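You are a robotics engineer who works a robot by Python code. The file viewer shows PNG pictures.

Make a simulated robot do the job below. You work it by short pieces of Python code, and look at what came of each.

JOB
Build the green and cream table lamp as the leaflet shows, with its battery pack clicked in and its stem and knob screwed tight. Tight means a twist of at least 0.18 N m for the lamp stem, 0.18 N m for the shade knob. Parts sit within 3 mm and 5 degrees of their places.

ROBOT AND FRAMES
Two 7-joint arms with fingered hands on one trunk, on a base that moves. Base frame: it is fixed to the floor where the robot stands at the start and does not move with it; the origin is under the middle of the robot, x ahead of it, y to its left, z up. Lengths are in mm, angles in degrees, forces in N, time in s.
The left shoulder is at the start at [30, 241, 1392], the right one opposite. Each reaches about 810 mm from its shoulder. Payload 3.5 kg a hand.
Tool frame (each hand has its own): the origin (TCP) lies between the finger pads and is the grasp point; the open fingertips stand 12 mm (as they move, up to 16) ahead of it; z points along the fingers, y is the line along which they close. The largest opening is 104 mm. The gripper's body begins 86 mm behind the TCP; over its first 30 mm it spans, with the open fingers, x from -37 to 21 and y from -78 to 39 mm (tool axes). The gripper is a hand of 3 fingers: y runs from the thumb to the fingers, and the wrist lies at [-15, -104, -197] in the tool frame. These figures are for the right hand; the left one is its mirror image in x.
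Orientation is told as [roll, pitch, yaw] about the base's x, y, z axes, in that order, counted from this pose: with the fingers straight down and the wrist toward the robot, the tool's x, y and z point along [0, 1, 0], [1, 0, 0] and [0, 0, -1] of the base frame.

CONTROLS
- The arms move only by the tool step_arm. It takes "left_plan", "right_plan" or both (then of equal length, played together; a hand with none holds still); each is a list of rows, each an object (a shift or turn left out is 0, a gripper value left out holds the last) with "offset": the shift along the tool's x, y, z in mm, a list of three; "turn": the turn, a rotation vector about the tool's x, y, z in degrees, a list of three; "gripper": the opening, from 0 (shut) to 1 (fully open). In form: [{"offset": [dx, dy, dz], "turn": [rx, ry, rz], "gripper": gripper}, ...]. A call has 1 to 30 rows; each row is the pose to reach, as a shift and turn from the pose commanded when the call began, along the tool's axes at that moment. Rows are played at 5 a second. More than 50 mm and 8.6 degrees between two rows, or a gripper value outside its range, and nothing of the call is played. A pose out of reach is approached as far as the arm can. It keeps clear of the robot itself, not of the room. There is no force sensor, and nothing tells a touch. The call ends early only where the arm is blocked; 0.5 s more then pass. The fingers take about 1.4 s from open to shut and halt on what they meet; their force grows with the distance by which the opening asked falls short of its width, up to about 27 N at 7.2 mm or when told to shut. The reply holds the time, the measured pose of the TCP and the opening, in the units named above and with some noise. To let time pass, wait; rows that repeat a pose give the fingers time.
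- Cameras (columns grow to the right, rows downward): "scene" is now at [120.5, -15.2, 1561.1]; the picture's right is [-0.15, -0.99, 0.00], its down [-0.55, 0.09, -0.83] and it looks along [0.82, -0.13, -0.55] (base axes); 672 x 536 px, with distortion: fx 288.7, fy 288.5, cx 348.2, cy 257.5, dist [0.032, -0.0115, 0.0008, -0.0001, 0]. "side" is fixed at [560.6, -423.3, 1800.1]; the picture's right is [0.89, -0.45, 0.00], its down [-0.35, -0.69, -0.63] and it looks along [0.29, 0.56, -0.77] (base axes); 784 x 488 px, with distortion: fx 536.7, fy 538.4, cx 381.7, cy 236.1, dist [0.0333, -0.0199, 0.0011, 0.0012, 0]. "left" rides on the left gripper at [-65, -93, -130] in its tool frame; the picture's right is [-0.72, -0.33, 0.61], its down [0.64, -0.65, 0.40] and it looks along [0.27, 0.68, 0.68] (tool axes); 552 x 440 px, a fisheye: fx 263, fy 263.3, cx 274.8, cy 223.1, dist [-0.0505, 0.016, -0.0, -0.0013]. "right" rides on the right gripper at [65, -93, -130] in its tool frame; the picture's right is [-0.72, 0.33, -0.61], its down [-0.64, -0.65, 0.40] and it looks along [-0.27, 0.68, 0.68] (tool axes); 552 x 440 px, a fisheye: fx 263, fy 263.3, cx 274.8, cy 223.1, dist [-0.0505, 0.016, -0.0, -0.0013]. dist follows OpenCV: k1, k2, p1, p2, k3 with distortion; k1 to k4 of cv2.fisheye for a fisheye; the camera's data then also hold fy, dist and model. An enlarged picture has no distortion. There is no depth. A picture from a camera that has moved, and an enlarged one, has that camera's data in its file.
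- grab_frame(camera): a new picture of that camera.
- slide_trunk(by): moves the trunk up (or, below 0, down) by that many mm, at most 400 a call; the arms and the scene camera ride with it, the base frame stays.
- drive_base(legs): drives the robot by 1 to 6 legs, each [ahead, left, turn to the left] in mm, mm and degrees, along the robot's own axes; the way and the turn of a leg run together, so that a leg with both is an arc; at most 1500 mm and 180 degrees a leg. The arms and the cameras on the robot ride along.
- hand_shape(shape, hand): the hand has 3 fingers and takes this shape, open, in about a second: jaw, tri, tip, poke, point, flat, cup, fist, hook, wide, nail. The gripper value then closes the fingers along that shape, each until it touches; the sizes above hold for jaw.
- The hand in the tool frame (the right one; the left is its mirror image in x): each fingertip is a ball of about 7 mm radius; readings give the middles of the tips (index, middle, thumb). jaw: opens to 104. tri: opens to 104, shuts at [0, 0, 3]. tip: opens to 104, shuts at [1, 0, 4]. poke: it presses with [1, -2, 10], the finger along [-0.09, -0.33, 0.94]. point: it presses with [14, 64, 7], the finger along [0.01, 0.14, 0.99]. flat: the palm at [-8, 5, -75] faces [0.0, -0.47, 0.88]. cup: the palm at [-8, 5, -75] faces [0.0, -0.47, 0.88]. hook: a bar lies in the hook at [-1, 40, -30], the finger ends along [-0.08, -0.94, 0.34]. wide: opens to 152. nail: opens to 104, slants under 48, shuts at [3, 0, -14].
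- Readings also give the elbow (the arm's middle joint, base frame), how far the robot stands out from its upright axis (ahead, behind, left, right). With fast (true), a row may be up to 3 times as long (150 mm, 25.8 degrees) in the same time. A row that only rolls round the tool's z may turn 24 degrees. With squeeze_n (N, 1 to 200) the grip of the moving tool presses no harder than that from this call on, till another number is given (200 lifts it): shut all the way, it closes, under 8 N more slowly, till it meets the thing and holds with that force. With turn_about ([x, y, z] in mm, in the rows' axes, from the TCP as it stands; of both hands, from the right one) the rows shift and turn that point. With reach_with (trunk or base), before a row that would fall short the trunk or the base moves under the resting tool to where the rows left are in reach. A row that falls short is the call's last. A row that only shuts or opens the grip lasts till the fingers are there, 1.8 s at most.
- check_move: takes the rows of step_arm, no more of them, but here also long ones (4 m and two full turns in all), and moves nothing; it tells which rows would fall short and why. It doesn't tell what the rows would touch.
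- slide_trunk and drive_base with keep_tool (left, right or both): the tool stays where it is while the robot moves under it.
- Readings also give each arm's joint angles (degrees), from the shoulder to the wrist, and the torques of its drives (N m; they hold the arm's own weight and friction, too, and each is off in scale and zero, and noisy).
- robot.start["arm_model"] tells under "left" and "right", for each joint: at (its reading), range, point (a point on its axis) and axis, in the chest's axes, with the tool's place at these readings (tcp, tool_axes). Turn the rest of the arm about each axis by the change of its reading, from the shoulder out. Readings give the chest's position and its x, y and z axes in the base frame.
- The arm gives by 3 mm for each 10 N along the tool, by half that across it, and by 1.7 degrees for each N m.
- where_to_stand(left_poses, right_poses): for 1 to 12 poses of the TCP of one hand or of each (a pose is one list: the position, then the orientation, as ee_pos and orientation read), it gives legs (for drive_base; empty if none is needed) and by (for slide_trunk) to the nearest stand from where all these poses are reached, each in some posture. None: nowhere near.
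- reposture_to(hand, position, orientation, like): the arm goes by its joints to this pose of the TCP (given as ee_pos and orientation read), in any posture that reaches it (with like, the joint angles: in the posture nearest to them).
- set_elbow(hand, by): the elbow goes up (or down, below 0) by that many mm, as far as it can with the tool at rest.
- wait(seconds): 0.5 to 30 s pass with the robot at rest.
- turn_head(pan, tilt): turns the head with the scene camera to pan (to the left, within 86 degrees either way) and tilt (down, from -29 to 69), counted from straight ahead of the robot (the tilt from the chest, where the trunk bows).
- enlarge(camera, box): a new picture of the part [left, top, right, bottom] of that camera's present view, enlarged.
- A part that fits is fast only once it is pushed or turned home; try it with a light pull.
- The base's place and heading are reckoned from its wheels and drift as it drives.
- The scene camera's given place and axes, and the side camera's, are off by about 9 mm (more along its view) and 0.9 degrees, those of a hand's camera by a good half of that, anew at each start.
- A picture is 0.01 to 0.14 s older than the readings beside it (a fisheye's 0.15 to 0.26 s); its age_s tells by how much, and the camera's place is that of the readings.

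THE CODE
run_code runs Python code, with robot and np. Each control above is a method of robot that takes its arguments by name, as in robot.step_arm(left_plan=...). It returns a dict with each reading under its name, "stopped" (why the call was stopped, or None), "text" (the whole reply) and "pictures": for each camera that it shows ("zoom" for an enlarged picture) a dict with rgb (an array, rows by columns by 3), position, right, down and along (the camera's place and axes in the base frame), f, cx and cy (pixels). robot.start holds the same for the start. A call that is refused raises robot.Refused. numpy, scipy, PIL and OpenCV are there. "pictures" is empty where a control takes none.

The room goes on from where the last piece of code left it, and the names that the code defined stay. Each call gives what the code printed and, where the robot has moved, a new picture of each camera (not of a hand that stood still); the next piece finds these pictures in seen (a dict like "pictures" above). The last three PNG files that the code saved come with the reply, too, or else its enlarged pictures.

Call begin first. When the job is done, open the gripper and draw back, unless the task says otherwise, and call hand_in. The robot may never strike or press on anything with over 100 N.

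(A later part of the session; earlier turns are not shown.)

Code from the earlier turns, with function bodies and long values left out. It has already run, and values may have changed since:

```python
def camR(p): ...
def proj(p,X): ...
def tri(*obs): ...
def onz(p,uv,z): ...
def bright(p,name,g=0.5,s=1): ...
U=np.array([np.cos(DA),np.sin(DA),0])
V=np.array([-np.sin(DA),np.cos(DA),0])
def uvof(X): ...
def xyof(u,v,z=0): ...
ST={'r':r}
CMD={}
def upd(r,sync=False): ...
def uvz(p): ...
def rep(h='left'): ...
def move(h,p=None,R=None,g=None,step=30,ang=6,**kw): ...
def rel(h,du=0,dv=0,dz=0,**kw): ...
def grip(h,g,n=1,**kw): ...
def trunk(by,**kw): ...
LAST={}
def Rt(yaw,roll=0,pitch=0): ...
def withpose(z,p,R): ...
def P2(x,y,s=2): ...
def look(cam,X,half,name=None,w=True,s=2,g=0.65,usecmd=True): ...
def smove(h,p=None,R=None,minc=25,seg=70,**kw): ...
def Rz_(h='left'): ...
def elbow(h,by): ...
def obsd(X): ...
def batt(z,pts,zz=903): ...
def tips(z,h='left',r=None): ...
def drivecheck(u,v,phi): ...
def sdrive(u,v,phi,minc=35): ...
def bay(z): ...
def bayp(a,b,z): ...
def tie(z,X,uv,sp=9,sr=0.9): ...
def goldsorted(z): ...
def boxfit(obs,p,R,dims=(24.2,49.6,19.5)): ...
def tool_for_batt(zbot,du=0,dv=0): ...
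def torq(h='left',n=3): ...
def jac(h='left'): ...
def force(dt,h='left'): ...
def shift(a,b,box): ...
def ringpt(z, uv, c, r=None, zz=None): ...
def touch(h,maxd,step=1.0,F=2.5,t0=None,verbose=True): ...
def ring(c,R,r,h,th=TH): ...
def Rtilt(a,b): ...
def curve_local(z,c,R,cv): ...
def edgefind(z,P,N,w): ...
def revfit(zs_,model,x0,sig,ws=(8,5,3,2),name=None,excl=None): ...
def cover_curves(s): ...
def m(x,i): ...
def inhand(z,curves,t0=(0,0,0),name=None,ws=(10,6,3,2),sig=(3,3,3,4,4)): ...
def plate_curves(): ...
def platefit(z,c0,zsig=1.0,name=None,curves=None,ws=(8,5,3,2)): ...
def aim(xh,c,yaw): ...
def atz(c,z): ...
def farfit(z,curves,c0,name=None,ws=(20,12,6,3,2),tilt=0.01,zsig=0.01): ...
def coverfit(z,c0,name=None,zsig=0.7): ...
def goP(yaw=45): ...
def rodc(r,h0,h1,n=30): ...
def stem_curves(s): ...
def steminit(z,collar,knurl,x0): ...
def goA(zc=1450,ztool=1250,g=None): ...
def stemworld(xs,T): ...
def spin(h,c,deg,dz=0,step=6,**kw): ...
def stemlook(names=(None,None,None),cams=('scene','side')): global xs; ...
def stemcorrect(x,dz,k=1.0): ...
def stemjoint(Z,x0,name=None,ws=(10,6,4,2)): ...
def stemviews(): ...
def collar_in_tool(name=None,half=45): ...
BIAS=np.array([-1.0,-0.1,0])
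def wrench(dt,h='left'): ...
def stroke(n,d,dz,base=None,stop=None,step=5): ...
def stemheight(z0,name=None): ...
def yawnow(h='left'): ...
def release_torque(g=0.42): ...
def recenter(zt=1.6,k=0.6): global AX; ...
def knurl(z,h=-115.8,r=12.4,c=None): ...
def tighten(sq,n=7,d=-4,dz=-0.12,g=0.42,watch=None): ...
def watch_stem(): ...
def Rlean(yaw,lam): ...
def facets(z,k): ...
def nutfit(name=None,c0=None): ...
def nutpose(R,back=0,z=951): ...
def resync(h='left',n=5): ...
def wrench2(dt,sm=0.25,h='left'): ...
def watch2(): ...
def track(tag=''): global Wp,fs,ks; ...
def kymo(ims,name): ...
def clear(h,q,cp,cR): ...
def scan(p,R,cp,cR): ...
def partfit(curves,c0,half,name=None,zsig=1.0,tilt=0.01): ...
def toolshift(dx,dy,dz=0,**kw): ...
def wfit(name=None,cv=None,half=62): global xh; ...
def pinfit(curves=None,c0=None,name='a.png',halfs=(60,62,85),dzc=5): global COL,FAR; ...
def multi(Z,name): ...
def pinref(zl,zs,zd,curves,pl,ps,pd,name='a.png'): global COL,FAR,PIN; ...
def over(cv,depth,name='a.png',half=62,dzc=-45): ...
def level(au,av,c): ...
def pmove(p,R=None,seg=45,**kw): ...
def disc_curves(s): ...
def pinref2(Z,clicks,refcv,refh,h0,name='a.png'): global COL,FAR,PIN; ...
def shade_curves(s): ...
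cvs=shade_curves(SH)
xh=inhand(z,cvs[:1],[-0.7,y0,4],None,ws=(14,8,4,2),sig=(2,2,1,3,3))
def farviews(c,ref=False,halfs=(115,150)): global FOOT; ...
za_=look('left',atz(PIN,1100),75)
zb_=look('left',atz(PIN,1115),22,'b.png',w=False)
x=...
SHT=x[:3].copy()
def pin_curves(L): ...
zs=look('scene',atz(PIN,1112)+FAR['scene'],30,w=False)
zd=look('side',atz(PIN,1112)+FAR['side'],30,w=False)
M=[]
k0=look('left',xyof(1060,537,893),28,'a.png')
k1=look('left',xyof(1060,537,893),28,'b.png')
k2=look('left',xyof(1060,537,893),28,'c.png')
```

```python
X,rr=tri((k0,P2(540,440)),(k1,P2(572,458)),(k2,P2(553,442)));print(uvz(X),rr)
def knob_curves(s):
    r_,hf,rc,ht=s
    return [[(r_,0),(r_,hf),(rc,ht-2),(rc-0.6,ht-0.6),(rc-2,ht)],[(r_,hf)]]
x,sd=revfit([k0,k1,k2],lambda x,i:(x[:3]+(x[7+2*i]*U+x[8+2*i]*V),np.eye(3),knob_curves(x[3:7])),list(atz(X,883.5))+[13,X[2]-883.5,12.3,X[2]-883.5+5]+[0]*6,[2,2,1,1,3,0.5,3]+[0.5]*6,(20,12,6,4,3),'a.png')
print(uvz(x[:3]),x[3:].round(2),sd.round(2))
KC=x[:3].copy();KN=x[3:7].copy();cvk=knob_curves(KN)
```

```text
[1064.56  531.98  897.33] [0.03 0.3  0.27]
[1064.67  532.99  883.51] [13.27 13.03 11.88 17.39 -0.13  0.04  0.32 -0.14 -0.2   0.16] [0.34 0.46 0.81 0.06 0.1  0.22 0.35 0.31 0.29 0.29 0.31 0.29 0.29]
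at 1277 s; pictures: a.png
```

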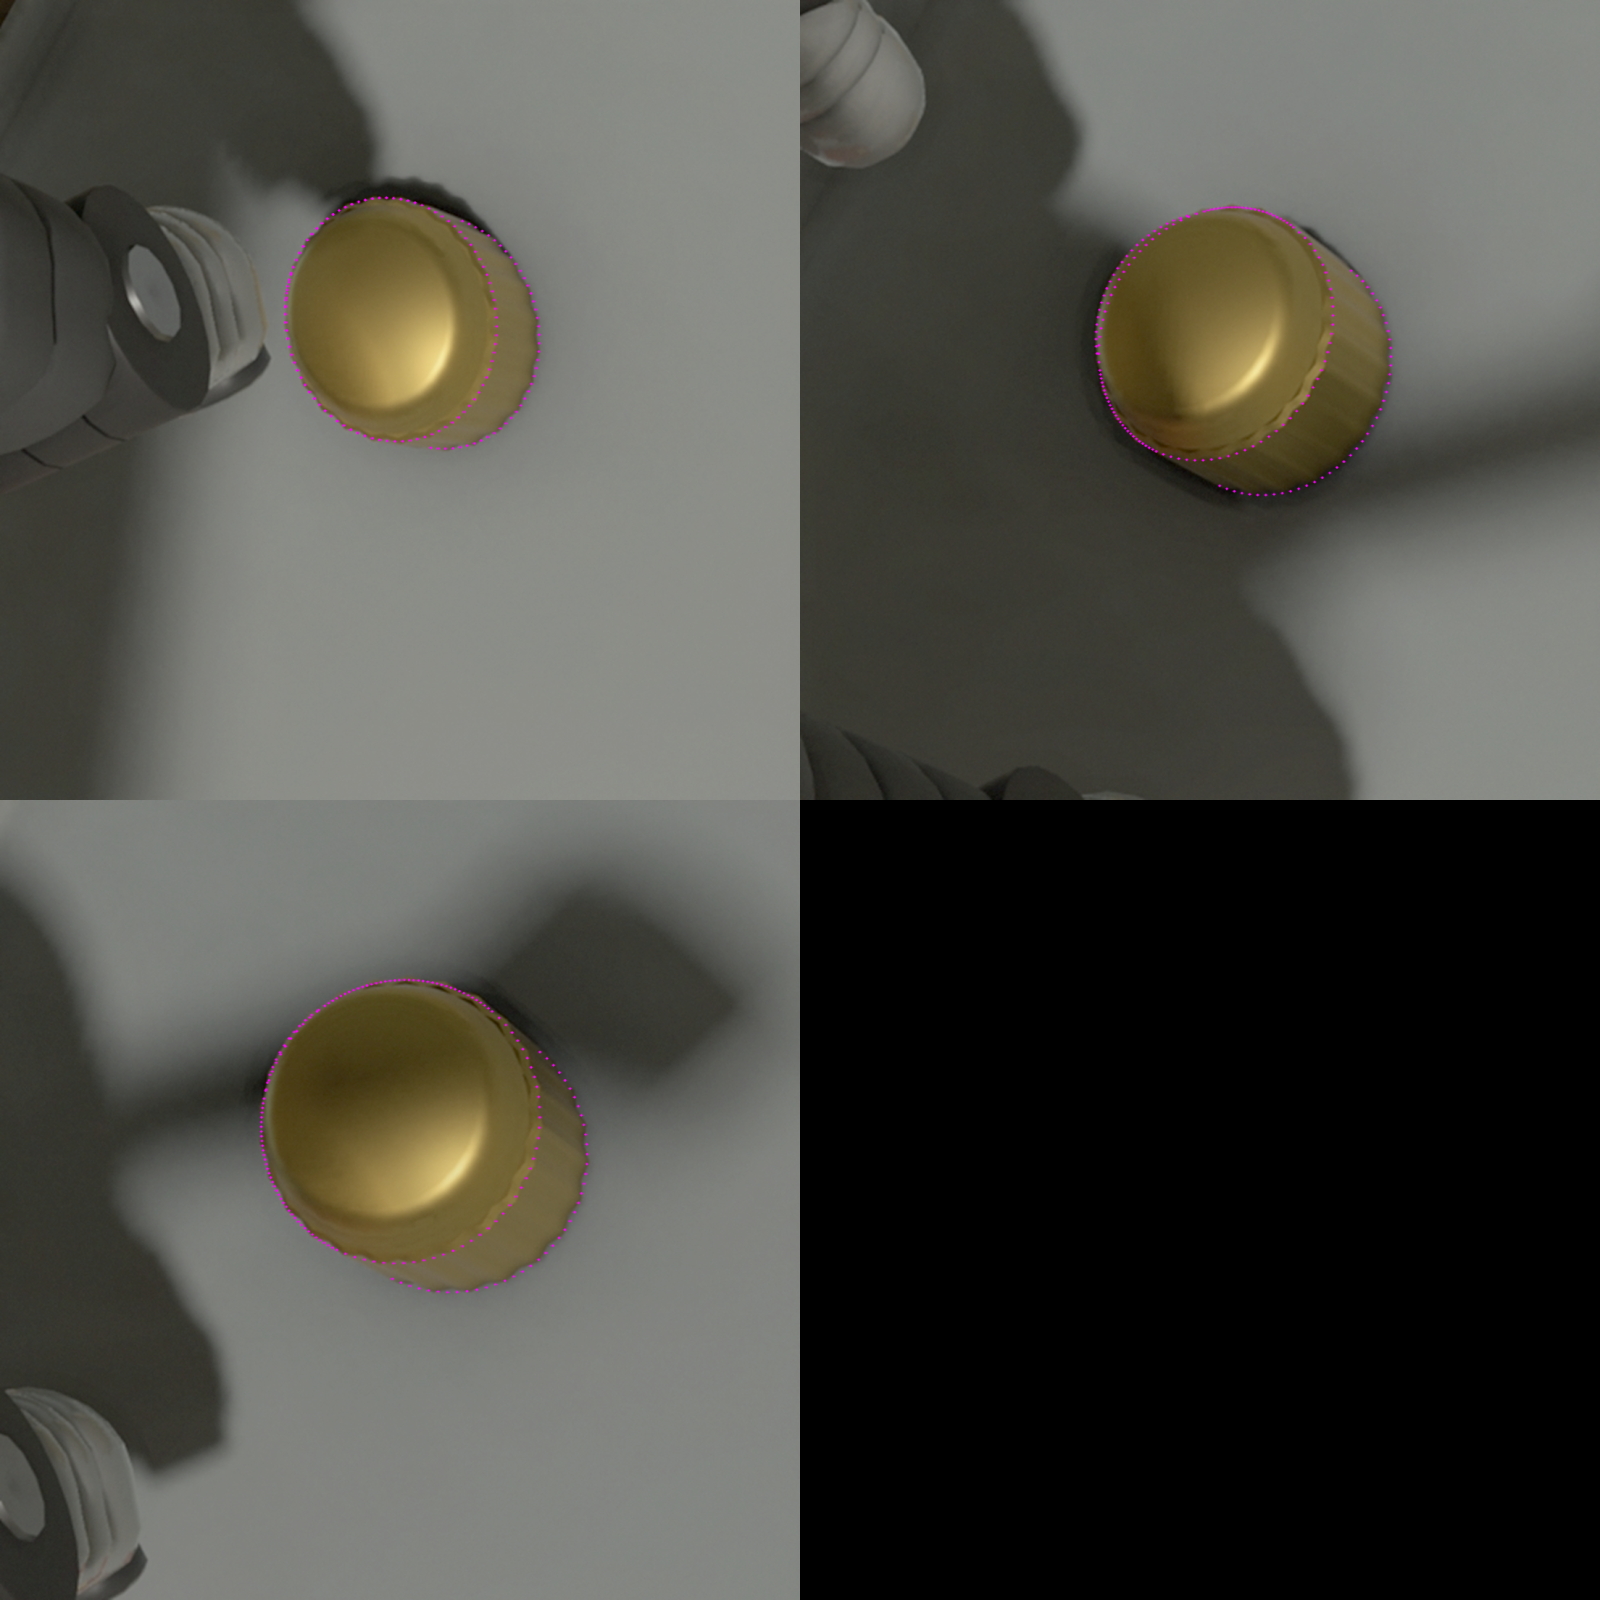

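```python
KN=np.array([13.2,13.1,12.0,17.5]);cvk=knob_curves(KN)
pmove(atz(KC,925),Rt(55),g=0.46,step=12);resync(n=4)
move('left',atz(KC,905),Rt(55),step=7)
def knobfit(c0,name=None,zsig=0.5,tilt=0.01,ws=(14,8,4,3)):
    z=look('left',np.array(c0)+[0,0,8],30)
    x,sd=revfit([z],lambda x,i:(x[:3],Rtilt(x[3],x[4]),cvk),list(c0)+[0,0],[3,3,zsig,tilt,tilt],ws,name);p,R=z['tool']
    t=(x[:3]-p)@R;print('knob',uvz(x[:3]).round(2),'tilt',x[3:].round(2),'unbiased in tool',(t-BIAS).round(2));return x[:3],t-BIAS
c,t=knobfit(KC)
for k in range(3):
    if abs(t[0])<0.4 and abs(t[1]-0.5)<0.6: break
    toolshift(0.7*t[0],0.7*(t[1]-0.5),-1);c,t=knobfit(c)
move('left',atz(CMD['left'][0],900.5),g=0.38)
print(touch('left',7,step=0.6,F=2.0));rel('left',dz=1.2);c,t=knobfit(c,'a.png');rep()
```

```text
[1278.4] left uvz [1064.5  532.5  923.6] ori [ 0.   0.3 55.1] open 47.1 d(cmd) [-0.2 -0.4 -1.4] q [ 54  57 -77  62  44 -40  65] elb [ 758.  371. 1249.] clr [157.  86.  79.  94.] zc 1359.9  ["left joints allow a turn about the tool's z of: [20.0, -60.0]"]
resync [-0.47 -0.33 -1.03] [-0.19  0.23  0.18]
knob [1064.17  532.57  882.95] tilt [-0. -0.] unbiased in tool [ 1.66 -0.39 21.67]
knob [1064.51  533.62  882.32] tilt [ 0. -0.] unbiased in tool [ 0.78  0.62 21.52]
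knob [1064.37  534.02  882.74] tilt [0. 0.] unbiased in tool [ 0.71  0.81 20.65]
knob [1064.06  533.87  882.58] tilt [0. 0.] unbiased in tool [ 0.61  0.6  19.26]
   899.9 [1063.6  533.2  898.9] [-0.1 -0.2  0.4]
   899.3 [1064.5  533.5  897.9] [-0.2 -0.2  0.5]
   898.7 [1063.6  533.7  898.3] [-0.3 -0.1  0.5]
   898.1 [1063.2  533.9  897.5] [-0.  -0.3  0.3]
   897.5 [1064.9  533.8  897.1] [-0.1 -0.2  0.5]
   896.9 [1065.   533.9  897.3] [-0.1 -0.1  0.6]
   896.3 [1065.   533.9  896.8] [0.1 0.5 1.4]
   895.7 [1064.2  534.3  895.8] [-1.3 -1.   4.2]
True
knob [1064.53  533.99  882.85] tilt [ 0. -0.] unbiased in tool [ 0.19  0.19 13.57]
[1295.3] left uvz [1064.1  534.5  895.9] ori [ 0.   0.3 55.2] open 40.6 d(cmd) [ 1.5  0.5 -1. ] q [ 52  53 -77  55  44 -36  64] elb [ 771.  358. 1235.] clr [172.  69.  52.  83.] zc 1359.9
at 1295 s; pictures: scene, left, side, a.png
```

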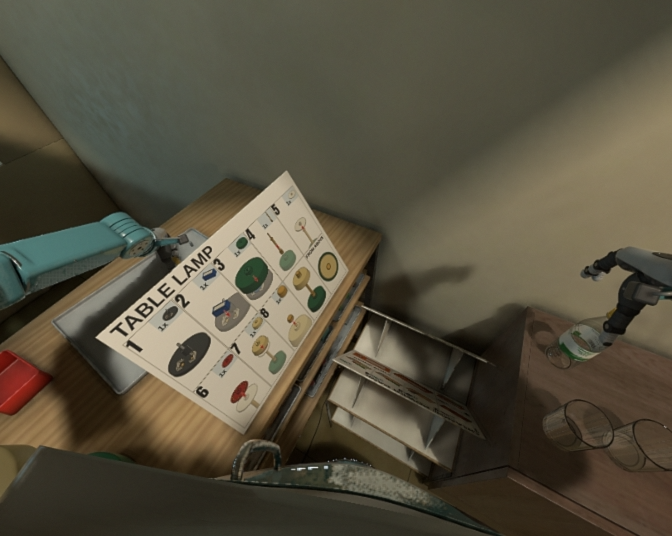

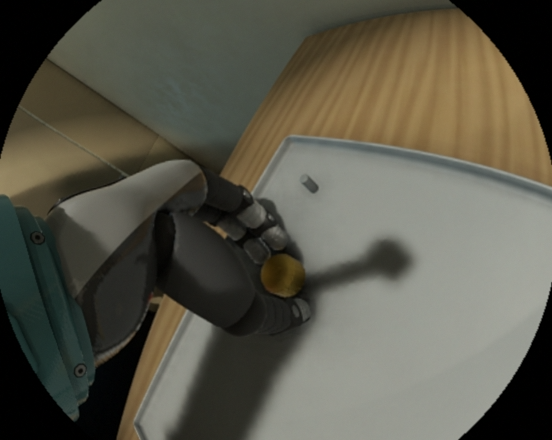

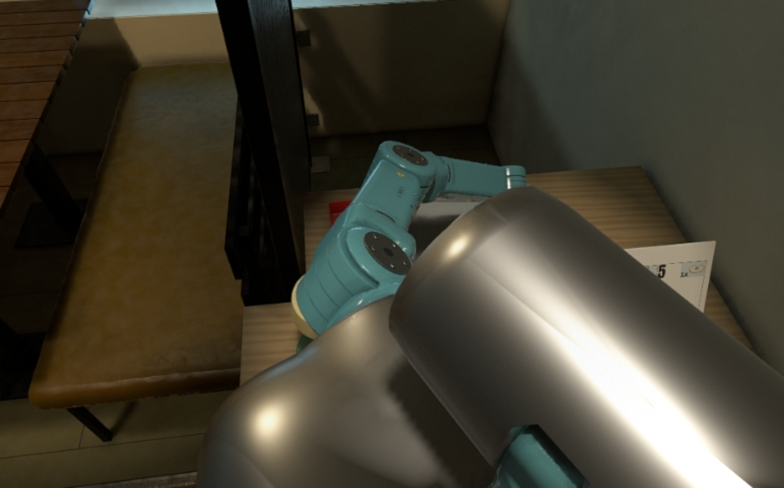

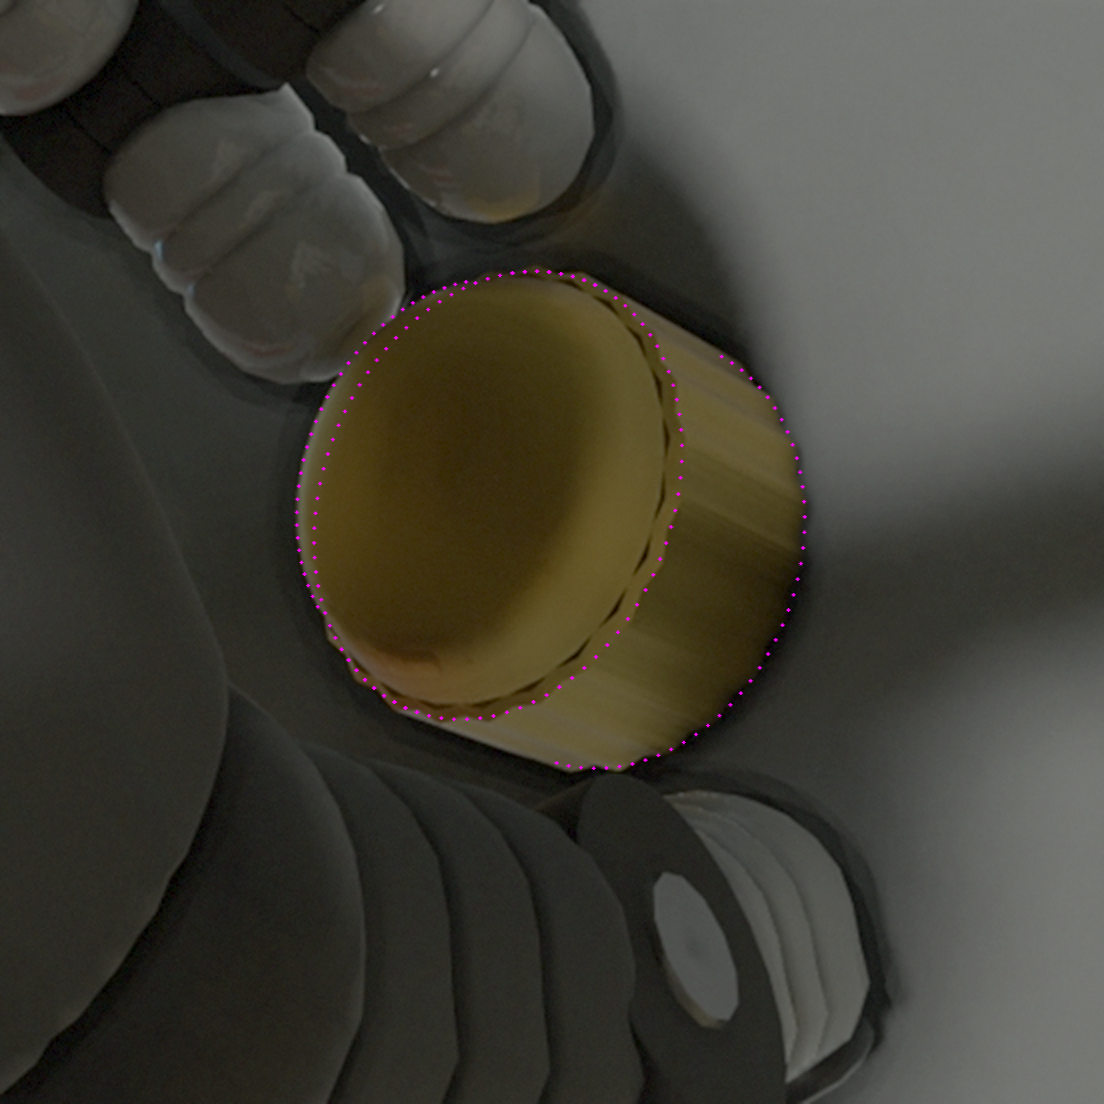

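```python
grip('left',0.0,3,squeeze_n=8);upd(robot.wait(seconds=0.5));print(ST['r']['left_fingertips'],ST['r']['left_opening'])
move('left',CMD['left'][0]+[0,0,16],step=3)
def kfit(name=None,ws=(8,5,3)):
    global xh
    z=look('left',CMD['left'][0]-[0,0,6],30);xh=inhand(z,cvk,list(xh[:3])+[0,0],name,ws=ws,sig=(2,2,0.7,4,4));return z
ft=np.array(ST['r']['left_fingertips']);xh=np.array([-0.8,(ft[:2,1].mean()+ft[2,1])/2+0.9,13.6,0,0])
kfit('a.png',(16,10,5,3))
for i in range(2):
    upd(robot.wait(seconds=8));kfit('b.png' if i else None)
rep()
```

```text
[[-9.1, 15.0, 4.1], [8.3, 14.0, 4.1], [-0.1, -18.8, 2.9]] 18.2
in hand [-1.   -1.51 13.76 -0.88 -3.55] [0.1  0.18 0.2  0.36 0.23]
in hand [-1.05 -0.59 13.97 -2.79 -2.54] [0.1  0.16 0.18 0.38 0.24]
in hand [-0.56 -0.71 14.44 -1.2   0.08] [0.09 0.17 0.17 0.39 0.23]
[1317.1] left uvz [1064.   533.4  910.7] ori [ 0.   0.3 55. ] open 18.7 d(cmd) [ 1.3 -0.5 -2.2] q [ 53  56 -77  59  44 -39  65] elb [ 762.  370. 1242.] clr [162.  80.  68.  89.] zc 1359.9
at 1317 s; pictures: scene, left, side, a.png, b.png
```

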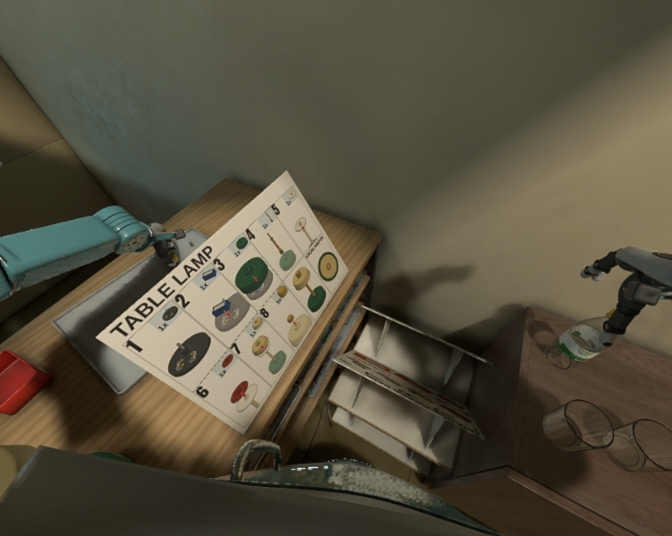

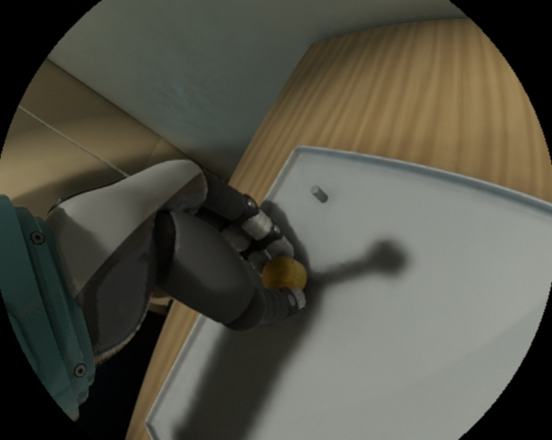

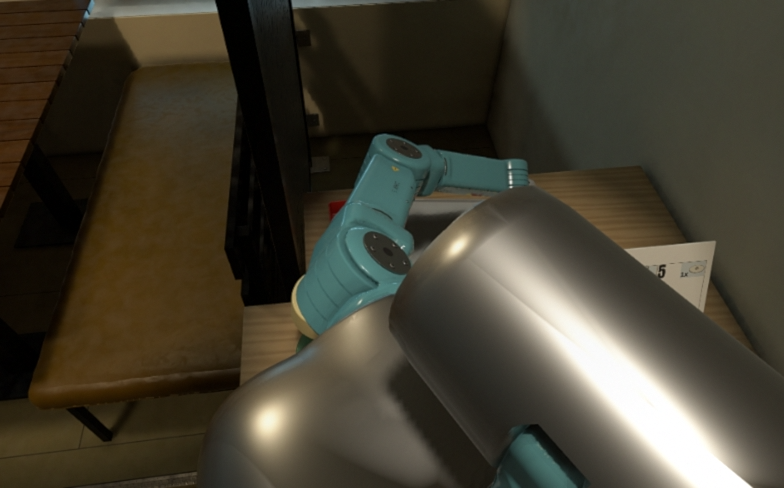

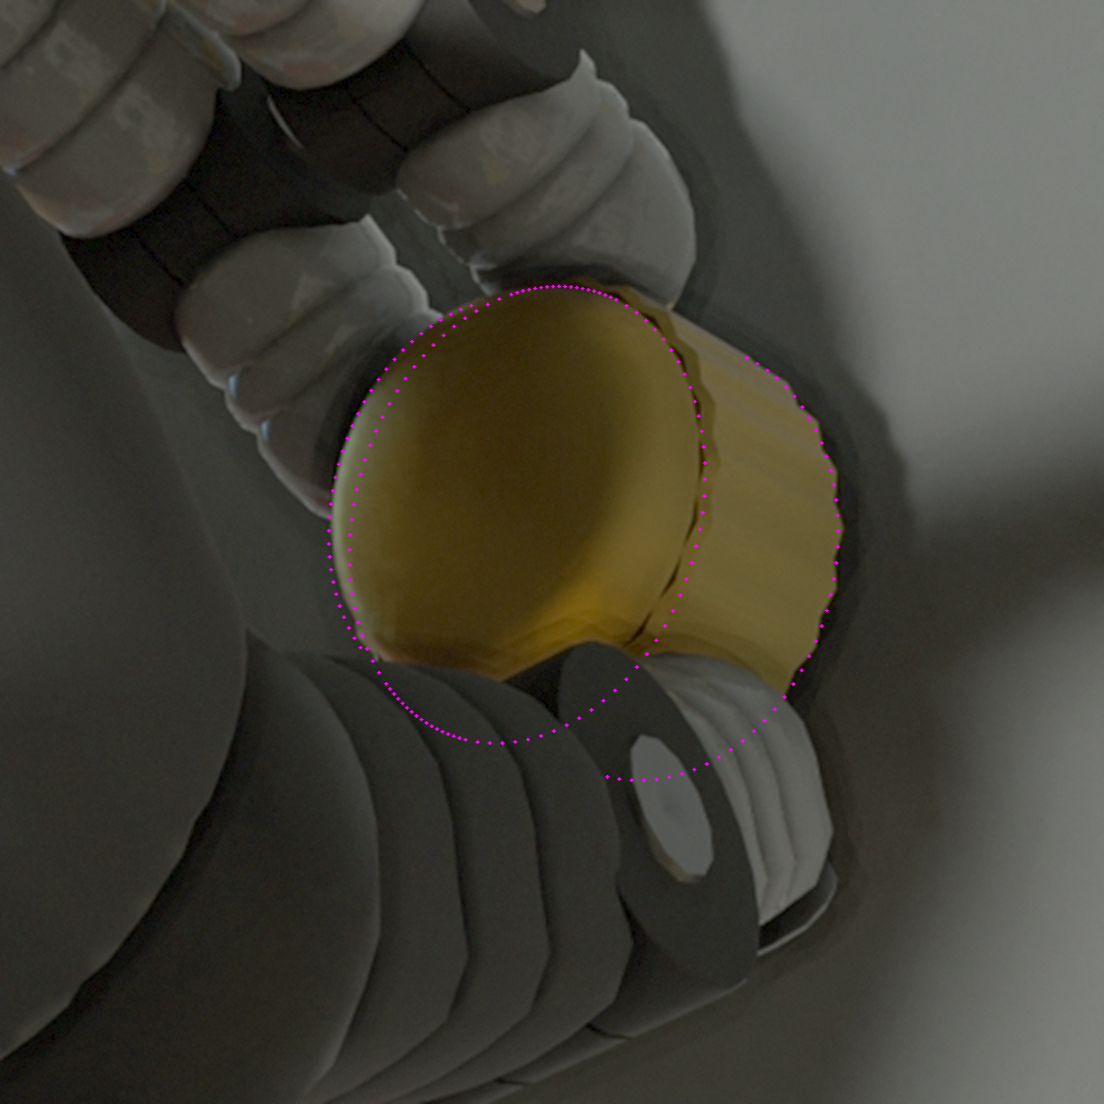

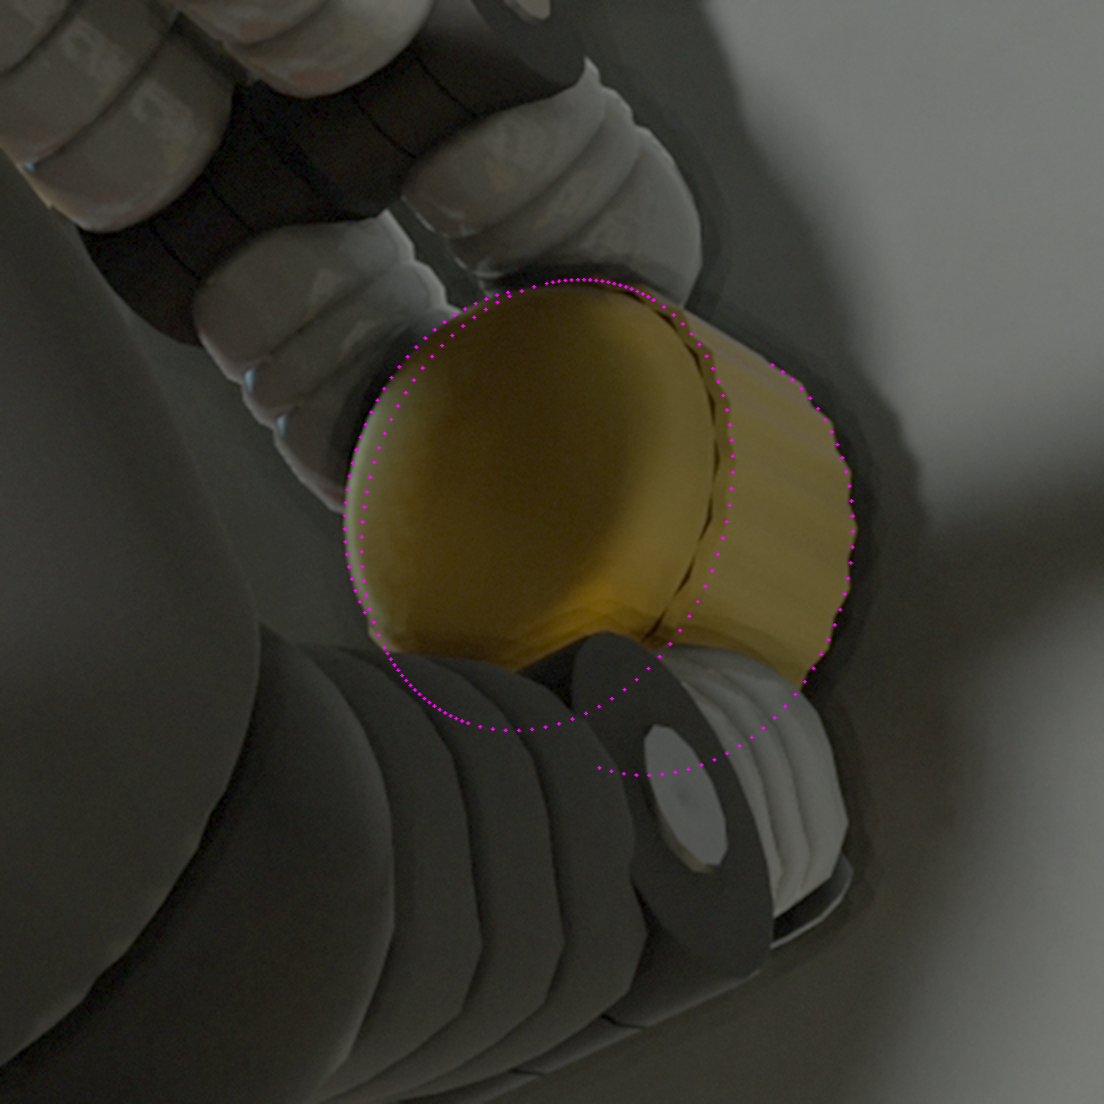

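```python
pmove(xyof(1055,530,1000),step=12)
pmove(xyof(1035,510,1100),Rt(48),step=18)
z=kfit()
goA(1450,1250)
smove('left',xyof(650,330,1190),Rt(15),step=18)
smove('left',xyof(660,300,1150),Rt(15),step=12);resync(n=4);rep()
z=kfit()
zl,zs,zd=pinfit(c0=PIN-[0,0,15],halfs=(40,40,50))
bright(zl,'a.png',0.65,1);bright(zs,'b.png',0.65,1);bright(zd,'c.png',0.65,1)
```

```text
[1319.5] left uvz [1055.2  530.4  999.2] ori [ 0.   0.3 55.1] open 18.2 d(cmd) [ 0.2  0.4 -0.8] q [ 59  66 -75  76  46 -50  64] elb [ 727.  387. 1288.] clr [120. 117. 153. 120.] zc 1361.5  ["left joints allow a turn about the tool's z of: [30.0, -80.0]"]
[1321.9] left uvz [1034.2  510.2 1098.6] ori [ 0.1 -0.1 48.1] open 16.7 d(cmd) [-0.8  0.2 -1.4] q [ 64  78 -69  93  54 -59  55] elb [ 679.  395. 1330.] clr [ 75. 118. 253. 152.] zc 1361.5  ["left joints allow a turn about the tool's z of: [90.0, -110.0]"]
in hand [-0.49 -0.96 14.66 -0.63 -0.68] [0.1  0.15 0.16 0.37 0.28]
trunk [636.3, -396.2, 1449.3] None []
base [ 730.18 -146.45] 29.8 None []
[1327.9] left uvz [1033.6  499.4 1249. ] ori [-0.1  0.  41.6] open 18.6 d(cmd) [0. 0. 0.] q [ 62  51 -44  81  50 -76  30] elb [ 688.  362. 1369.] clr [105. 215. 403. 188.] zc 1448.1  
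[1331.6] left uvz [ 992.1  300.8 1249.7] ori [-0.1  0.  29.7] open 18.2 d(cmd) [ 0.6 -2.  -0.3] q [ 52  56 -44 125  49 -90  52] elb [ 650.  363. 1350.] clr [ 83. 135. 404. 169.] zc 1448.2  ["left joints allow a turn about the tool's z of: [210.0, -120.0]"]
base [ 620.99 -160.84] 44.8 None []
base [ 503.48 -142.43] 59.5 None []
[1335.4] left uvz [ 507.9  370.9 1249.7] ori [ 0.  -0.1 59.5] open 19.3 d(cmd) [0. 0. 0.] q [ 52  56 -44 125  49 -90  52] elb [ 180.  250. 1352.] clr [ 78. 337. 405. 306.] zc 1449.4  
resync [-1.84 -1.    1.55] [ 0.2  -0.02 -0.  ]
[1342.2] left uvz [ 658.2  299.  1151.1] ori [ 0.2  0.  15. ] open 18.8 d(cmd) [-0.   0.  -0.5] q [ 50  35 -57 107  52 -69  14] elb [ 282.  254. 1289.] clr [144. 157. 308. 178.] zc 1449.3  
in hand [-0.53 -0.6  14.86  0.89  0.29] [0.1  0.17 0.18 0.34 0.26]
at 1343 s; pictures: scene, right, left, side, a.png, b.png, c.png
```

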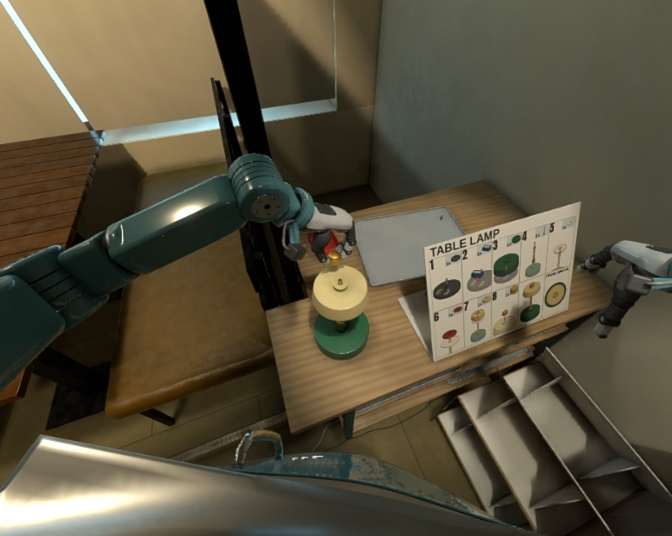

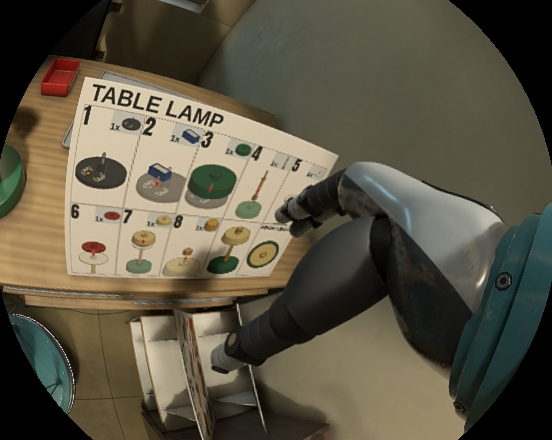

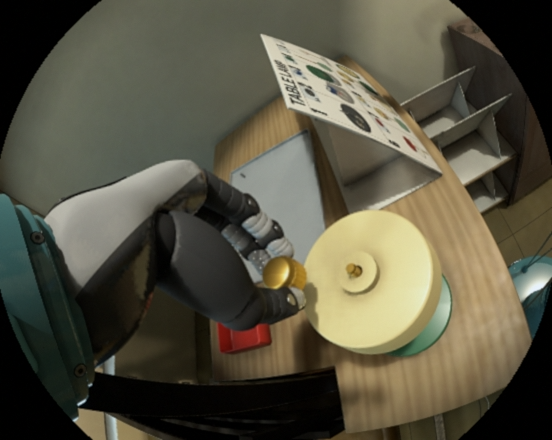

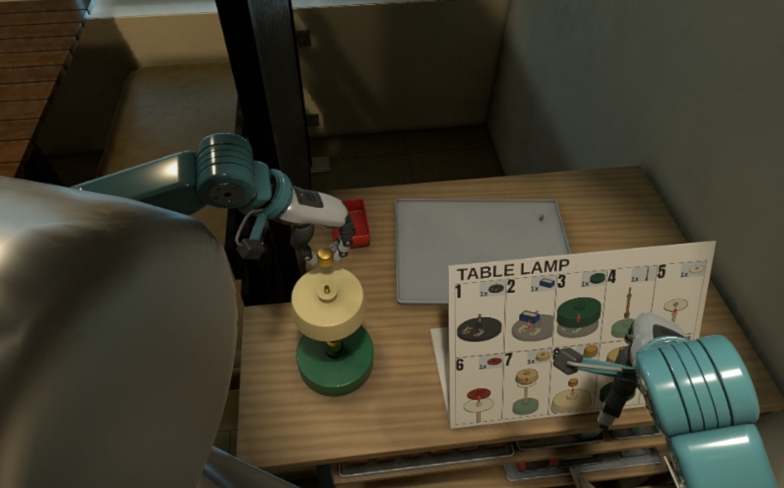

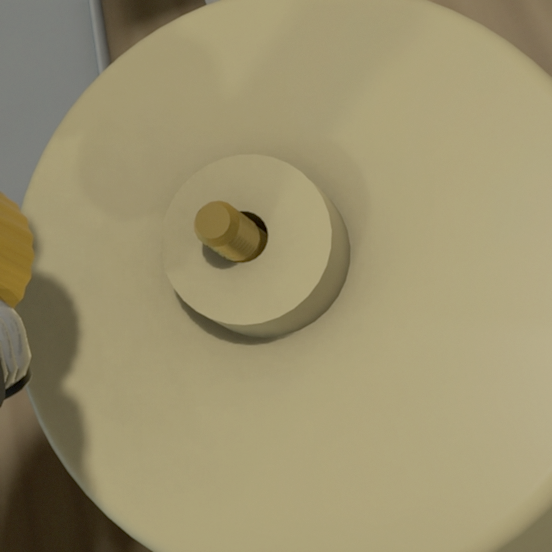

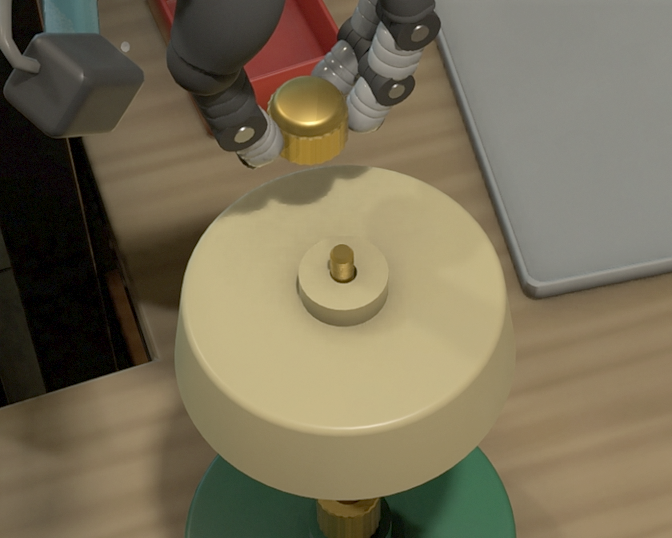

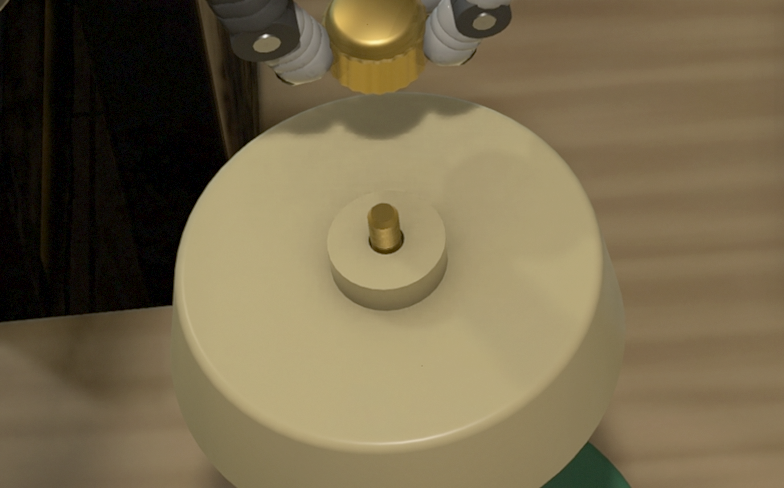

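```python
HUBCV=[cvs[0],[(15,0)],[(15,0),(15,-10.1)]]
zl=look('left',PIN-[0,0,15],60)
pinref2((zl,zs,zd),(tuple(proj(zl,onz(LAST['left'],proj(LAST['left'],PIN),PIN[2]))),(342,252),(383,213)),HUBCV,35.3,36) if False else None
zl2=look('left',PIN-[0,0,10],40,w=False)
pl=proj(zl,onz(zl2,(213,220),1123)) if False else None
bright(zl,'a.png',0.65,1)
```

```text
at 1344 s; pictures: scene, side, a.png
```

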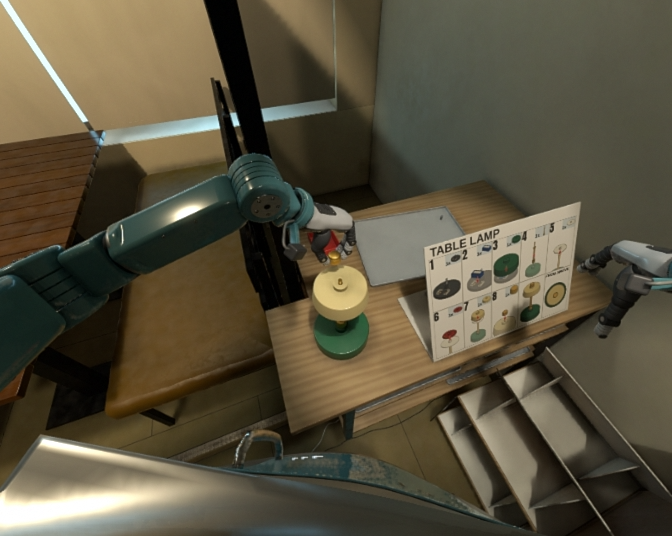

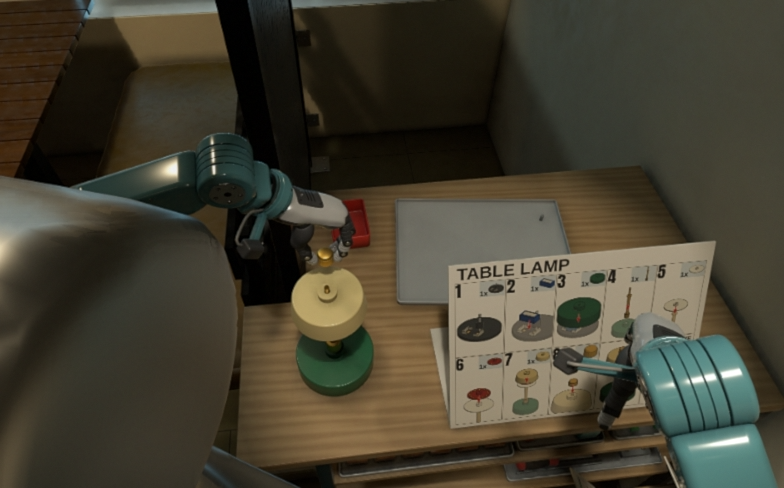

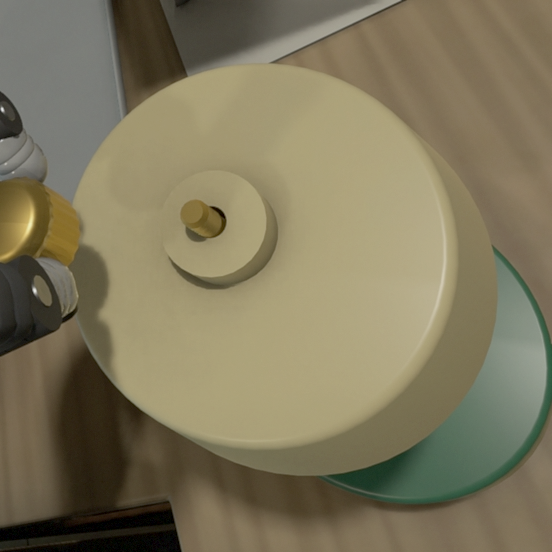

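```python
PIN[2]=1123.3
pinref2((zl,zs,zd),((192,212),(342,252),(383,213)),HUBCV,35.3,36)
# hub top as each camera sees it
HUB={}
for nm,z_,d_ in (('left',zl,0),('scene',zs,FAR['scene']),('side',zd,FAR['side'])):
    HUB[nm]=farfit(z_,HUBCV,PIN+d_-[0,0,12.5],ws=(8,5,3,2))[:3]-d_
print({k:uvz(v-PIN).round(2) for k,v in HUB.items()})
def knobviews(cams=('left','scene','side')):
    Z=[]
    for i,cam in enumerate(cams):
        d_=FAR.get(cam,0)
        if cam=='left':
            zb=look(cam,PIN-[0,0,25],72);k=farfit(zb,[HUBCV[0]],HUB[cam],ws=(12,8,4,2),zsig=0.5)[:3]
            z=look(cam,PIN-[0,0,0],32,w=False);z=withpose(z,zb['position'],camR(z)@np.eye(3)) if False else z
            k=k+(z['position']-zb['position'])
        else:
            z=look(cam,PIN+d_-[0,0,8],45,w=(i==0));z=withpose(z,z['position']-d_,camR(z))
            k=farfit(z,[HUBCV[0]],HUB[cam],ws=(8,5,3,2))[:3] if cam=='scene' else HUB[cam]
        t=z.get('tool');z=withpose(z,z['position']-(k-HUB[cam]),camR(z));z['sh']=k-HUB[cam];Z.append(z)
    return Z
def knobjoint(x0,name='a.png',cams=('left','scene','side'),sig=(1.5,1.5,1,3,3),ws=(8,5,3,2)):
    Z=knobviews(cams)
    x,sd=revfit(Z,lambda x,i:(x[:3],Rtilt(x[3],x[4]),cvk),list(x0[:3])+[0,0],sig,ws,name);a=Rtilt(x[3],x[4])[:,2]
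    print('knob foot - pin top',uvz(x[:3]-PIN).round(2),'over hub',round(x[2]-PIN[2]+12.5,2),'axis',(uvof(a)*57.3).round(1),'view shifts',[uvz(z['sh']).round(1).tolist() for z in Z]);return x
z=kfit()
xa=xh.copy();xa[3:]*=0.3
p,R=aim(xa,PIN+[0,0,10],15);smove('left',p,R,step=8);move('left',p-[0,0,6],R)
xk=knobjoint(PIN+[0,0,4],'b.png');z=kfit();print(uvz(z['tool'][0]+z['tool'][1]@xh[:3]-PIN));rep()
```

```text
part [ 655.75  258.82 1110.34] pin [ 654.96  259.34 1122.82] click [ 654.77  259.15 1122.82]
part [ 644.19  269.97 1110.35] pin [ 643.57  269.76 1122.82] click [ 643.96  269.46 1122.82]
part [ 639.6   266.93 1110.35] pin [ 639.65  265.95 1122.82] click [ 639.84  266.56 1122.82]
{'left': array([  0.79,  -0.51, -12.5 ]), 'scene': array([  0.63,   0.22, -12.5 ]), 'side': array([ -0.05,   0.99, -12.5 ])}
in hand [-0.43 -0.45 15.03  0.86  0.36] [0.09 0.17 0.18 0.33 0.24]
knob foot - pin top [ 1.32 -1.76  5.63] over hub 18.13 axis [0.4 0.6] view shifts [[-0.3, 1.2, 0.3], [-0.1, -0.1, 0.0], [0.0, 0.0, 0.0]]
in hand [-0.56 -0.61 14.94  1.52 -0.85] [0.11 0.18 0.2  0.29 0.27]
[ 1.   -0.38  3.65]
[1347.8] left uvz [ 656.8  259.7 1141.5] ori [-0.5 -0.1 15. ] open 18.4 d(cmd) [ 1.6 -0.1 -0.3] q [ 47  35 -58 114  46 -70  20] elb [ 281.  245. 1278.] clr [182. 155. 297. 167.] zc 1449.3
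at 1348 s; pictures: scene, left, side, a.png, b.png
```

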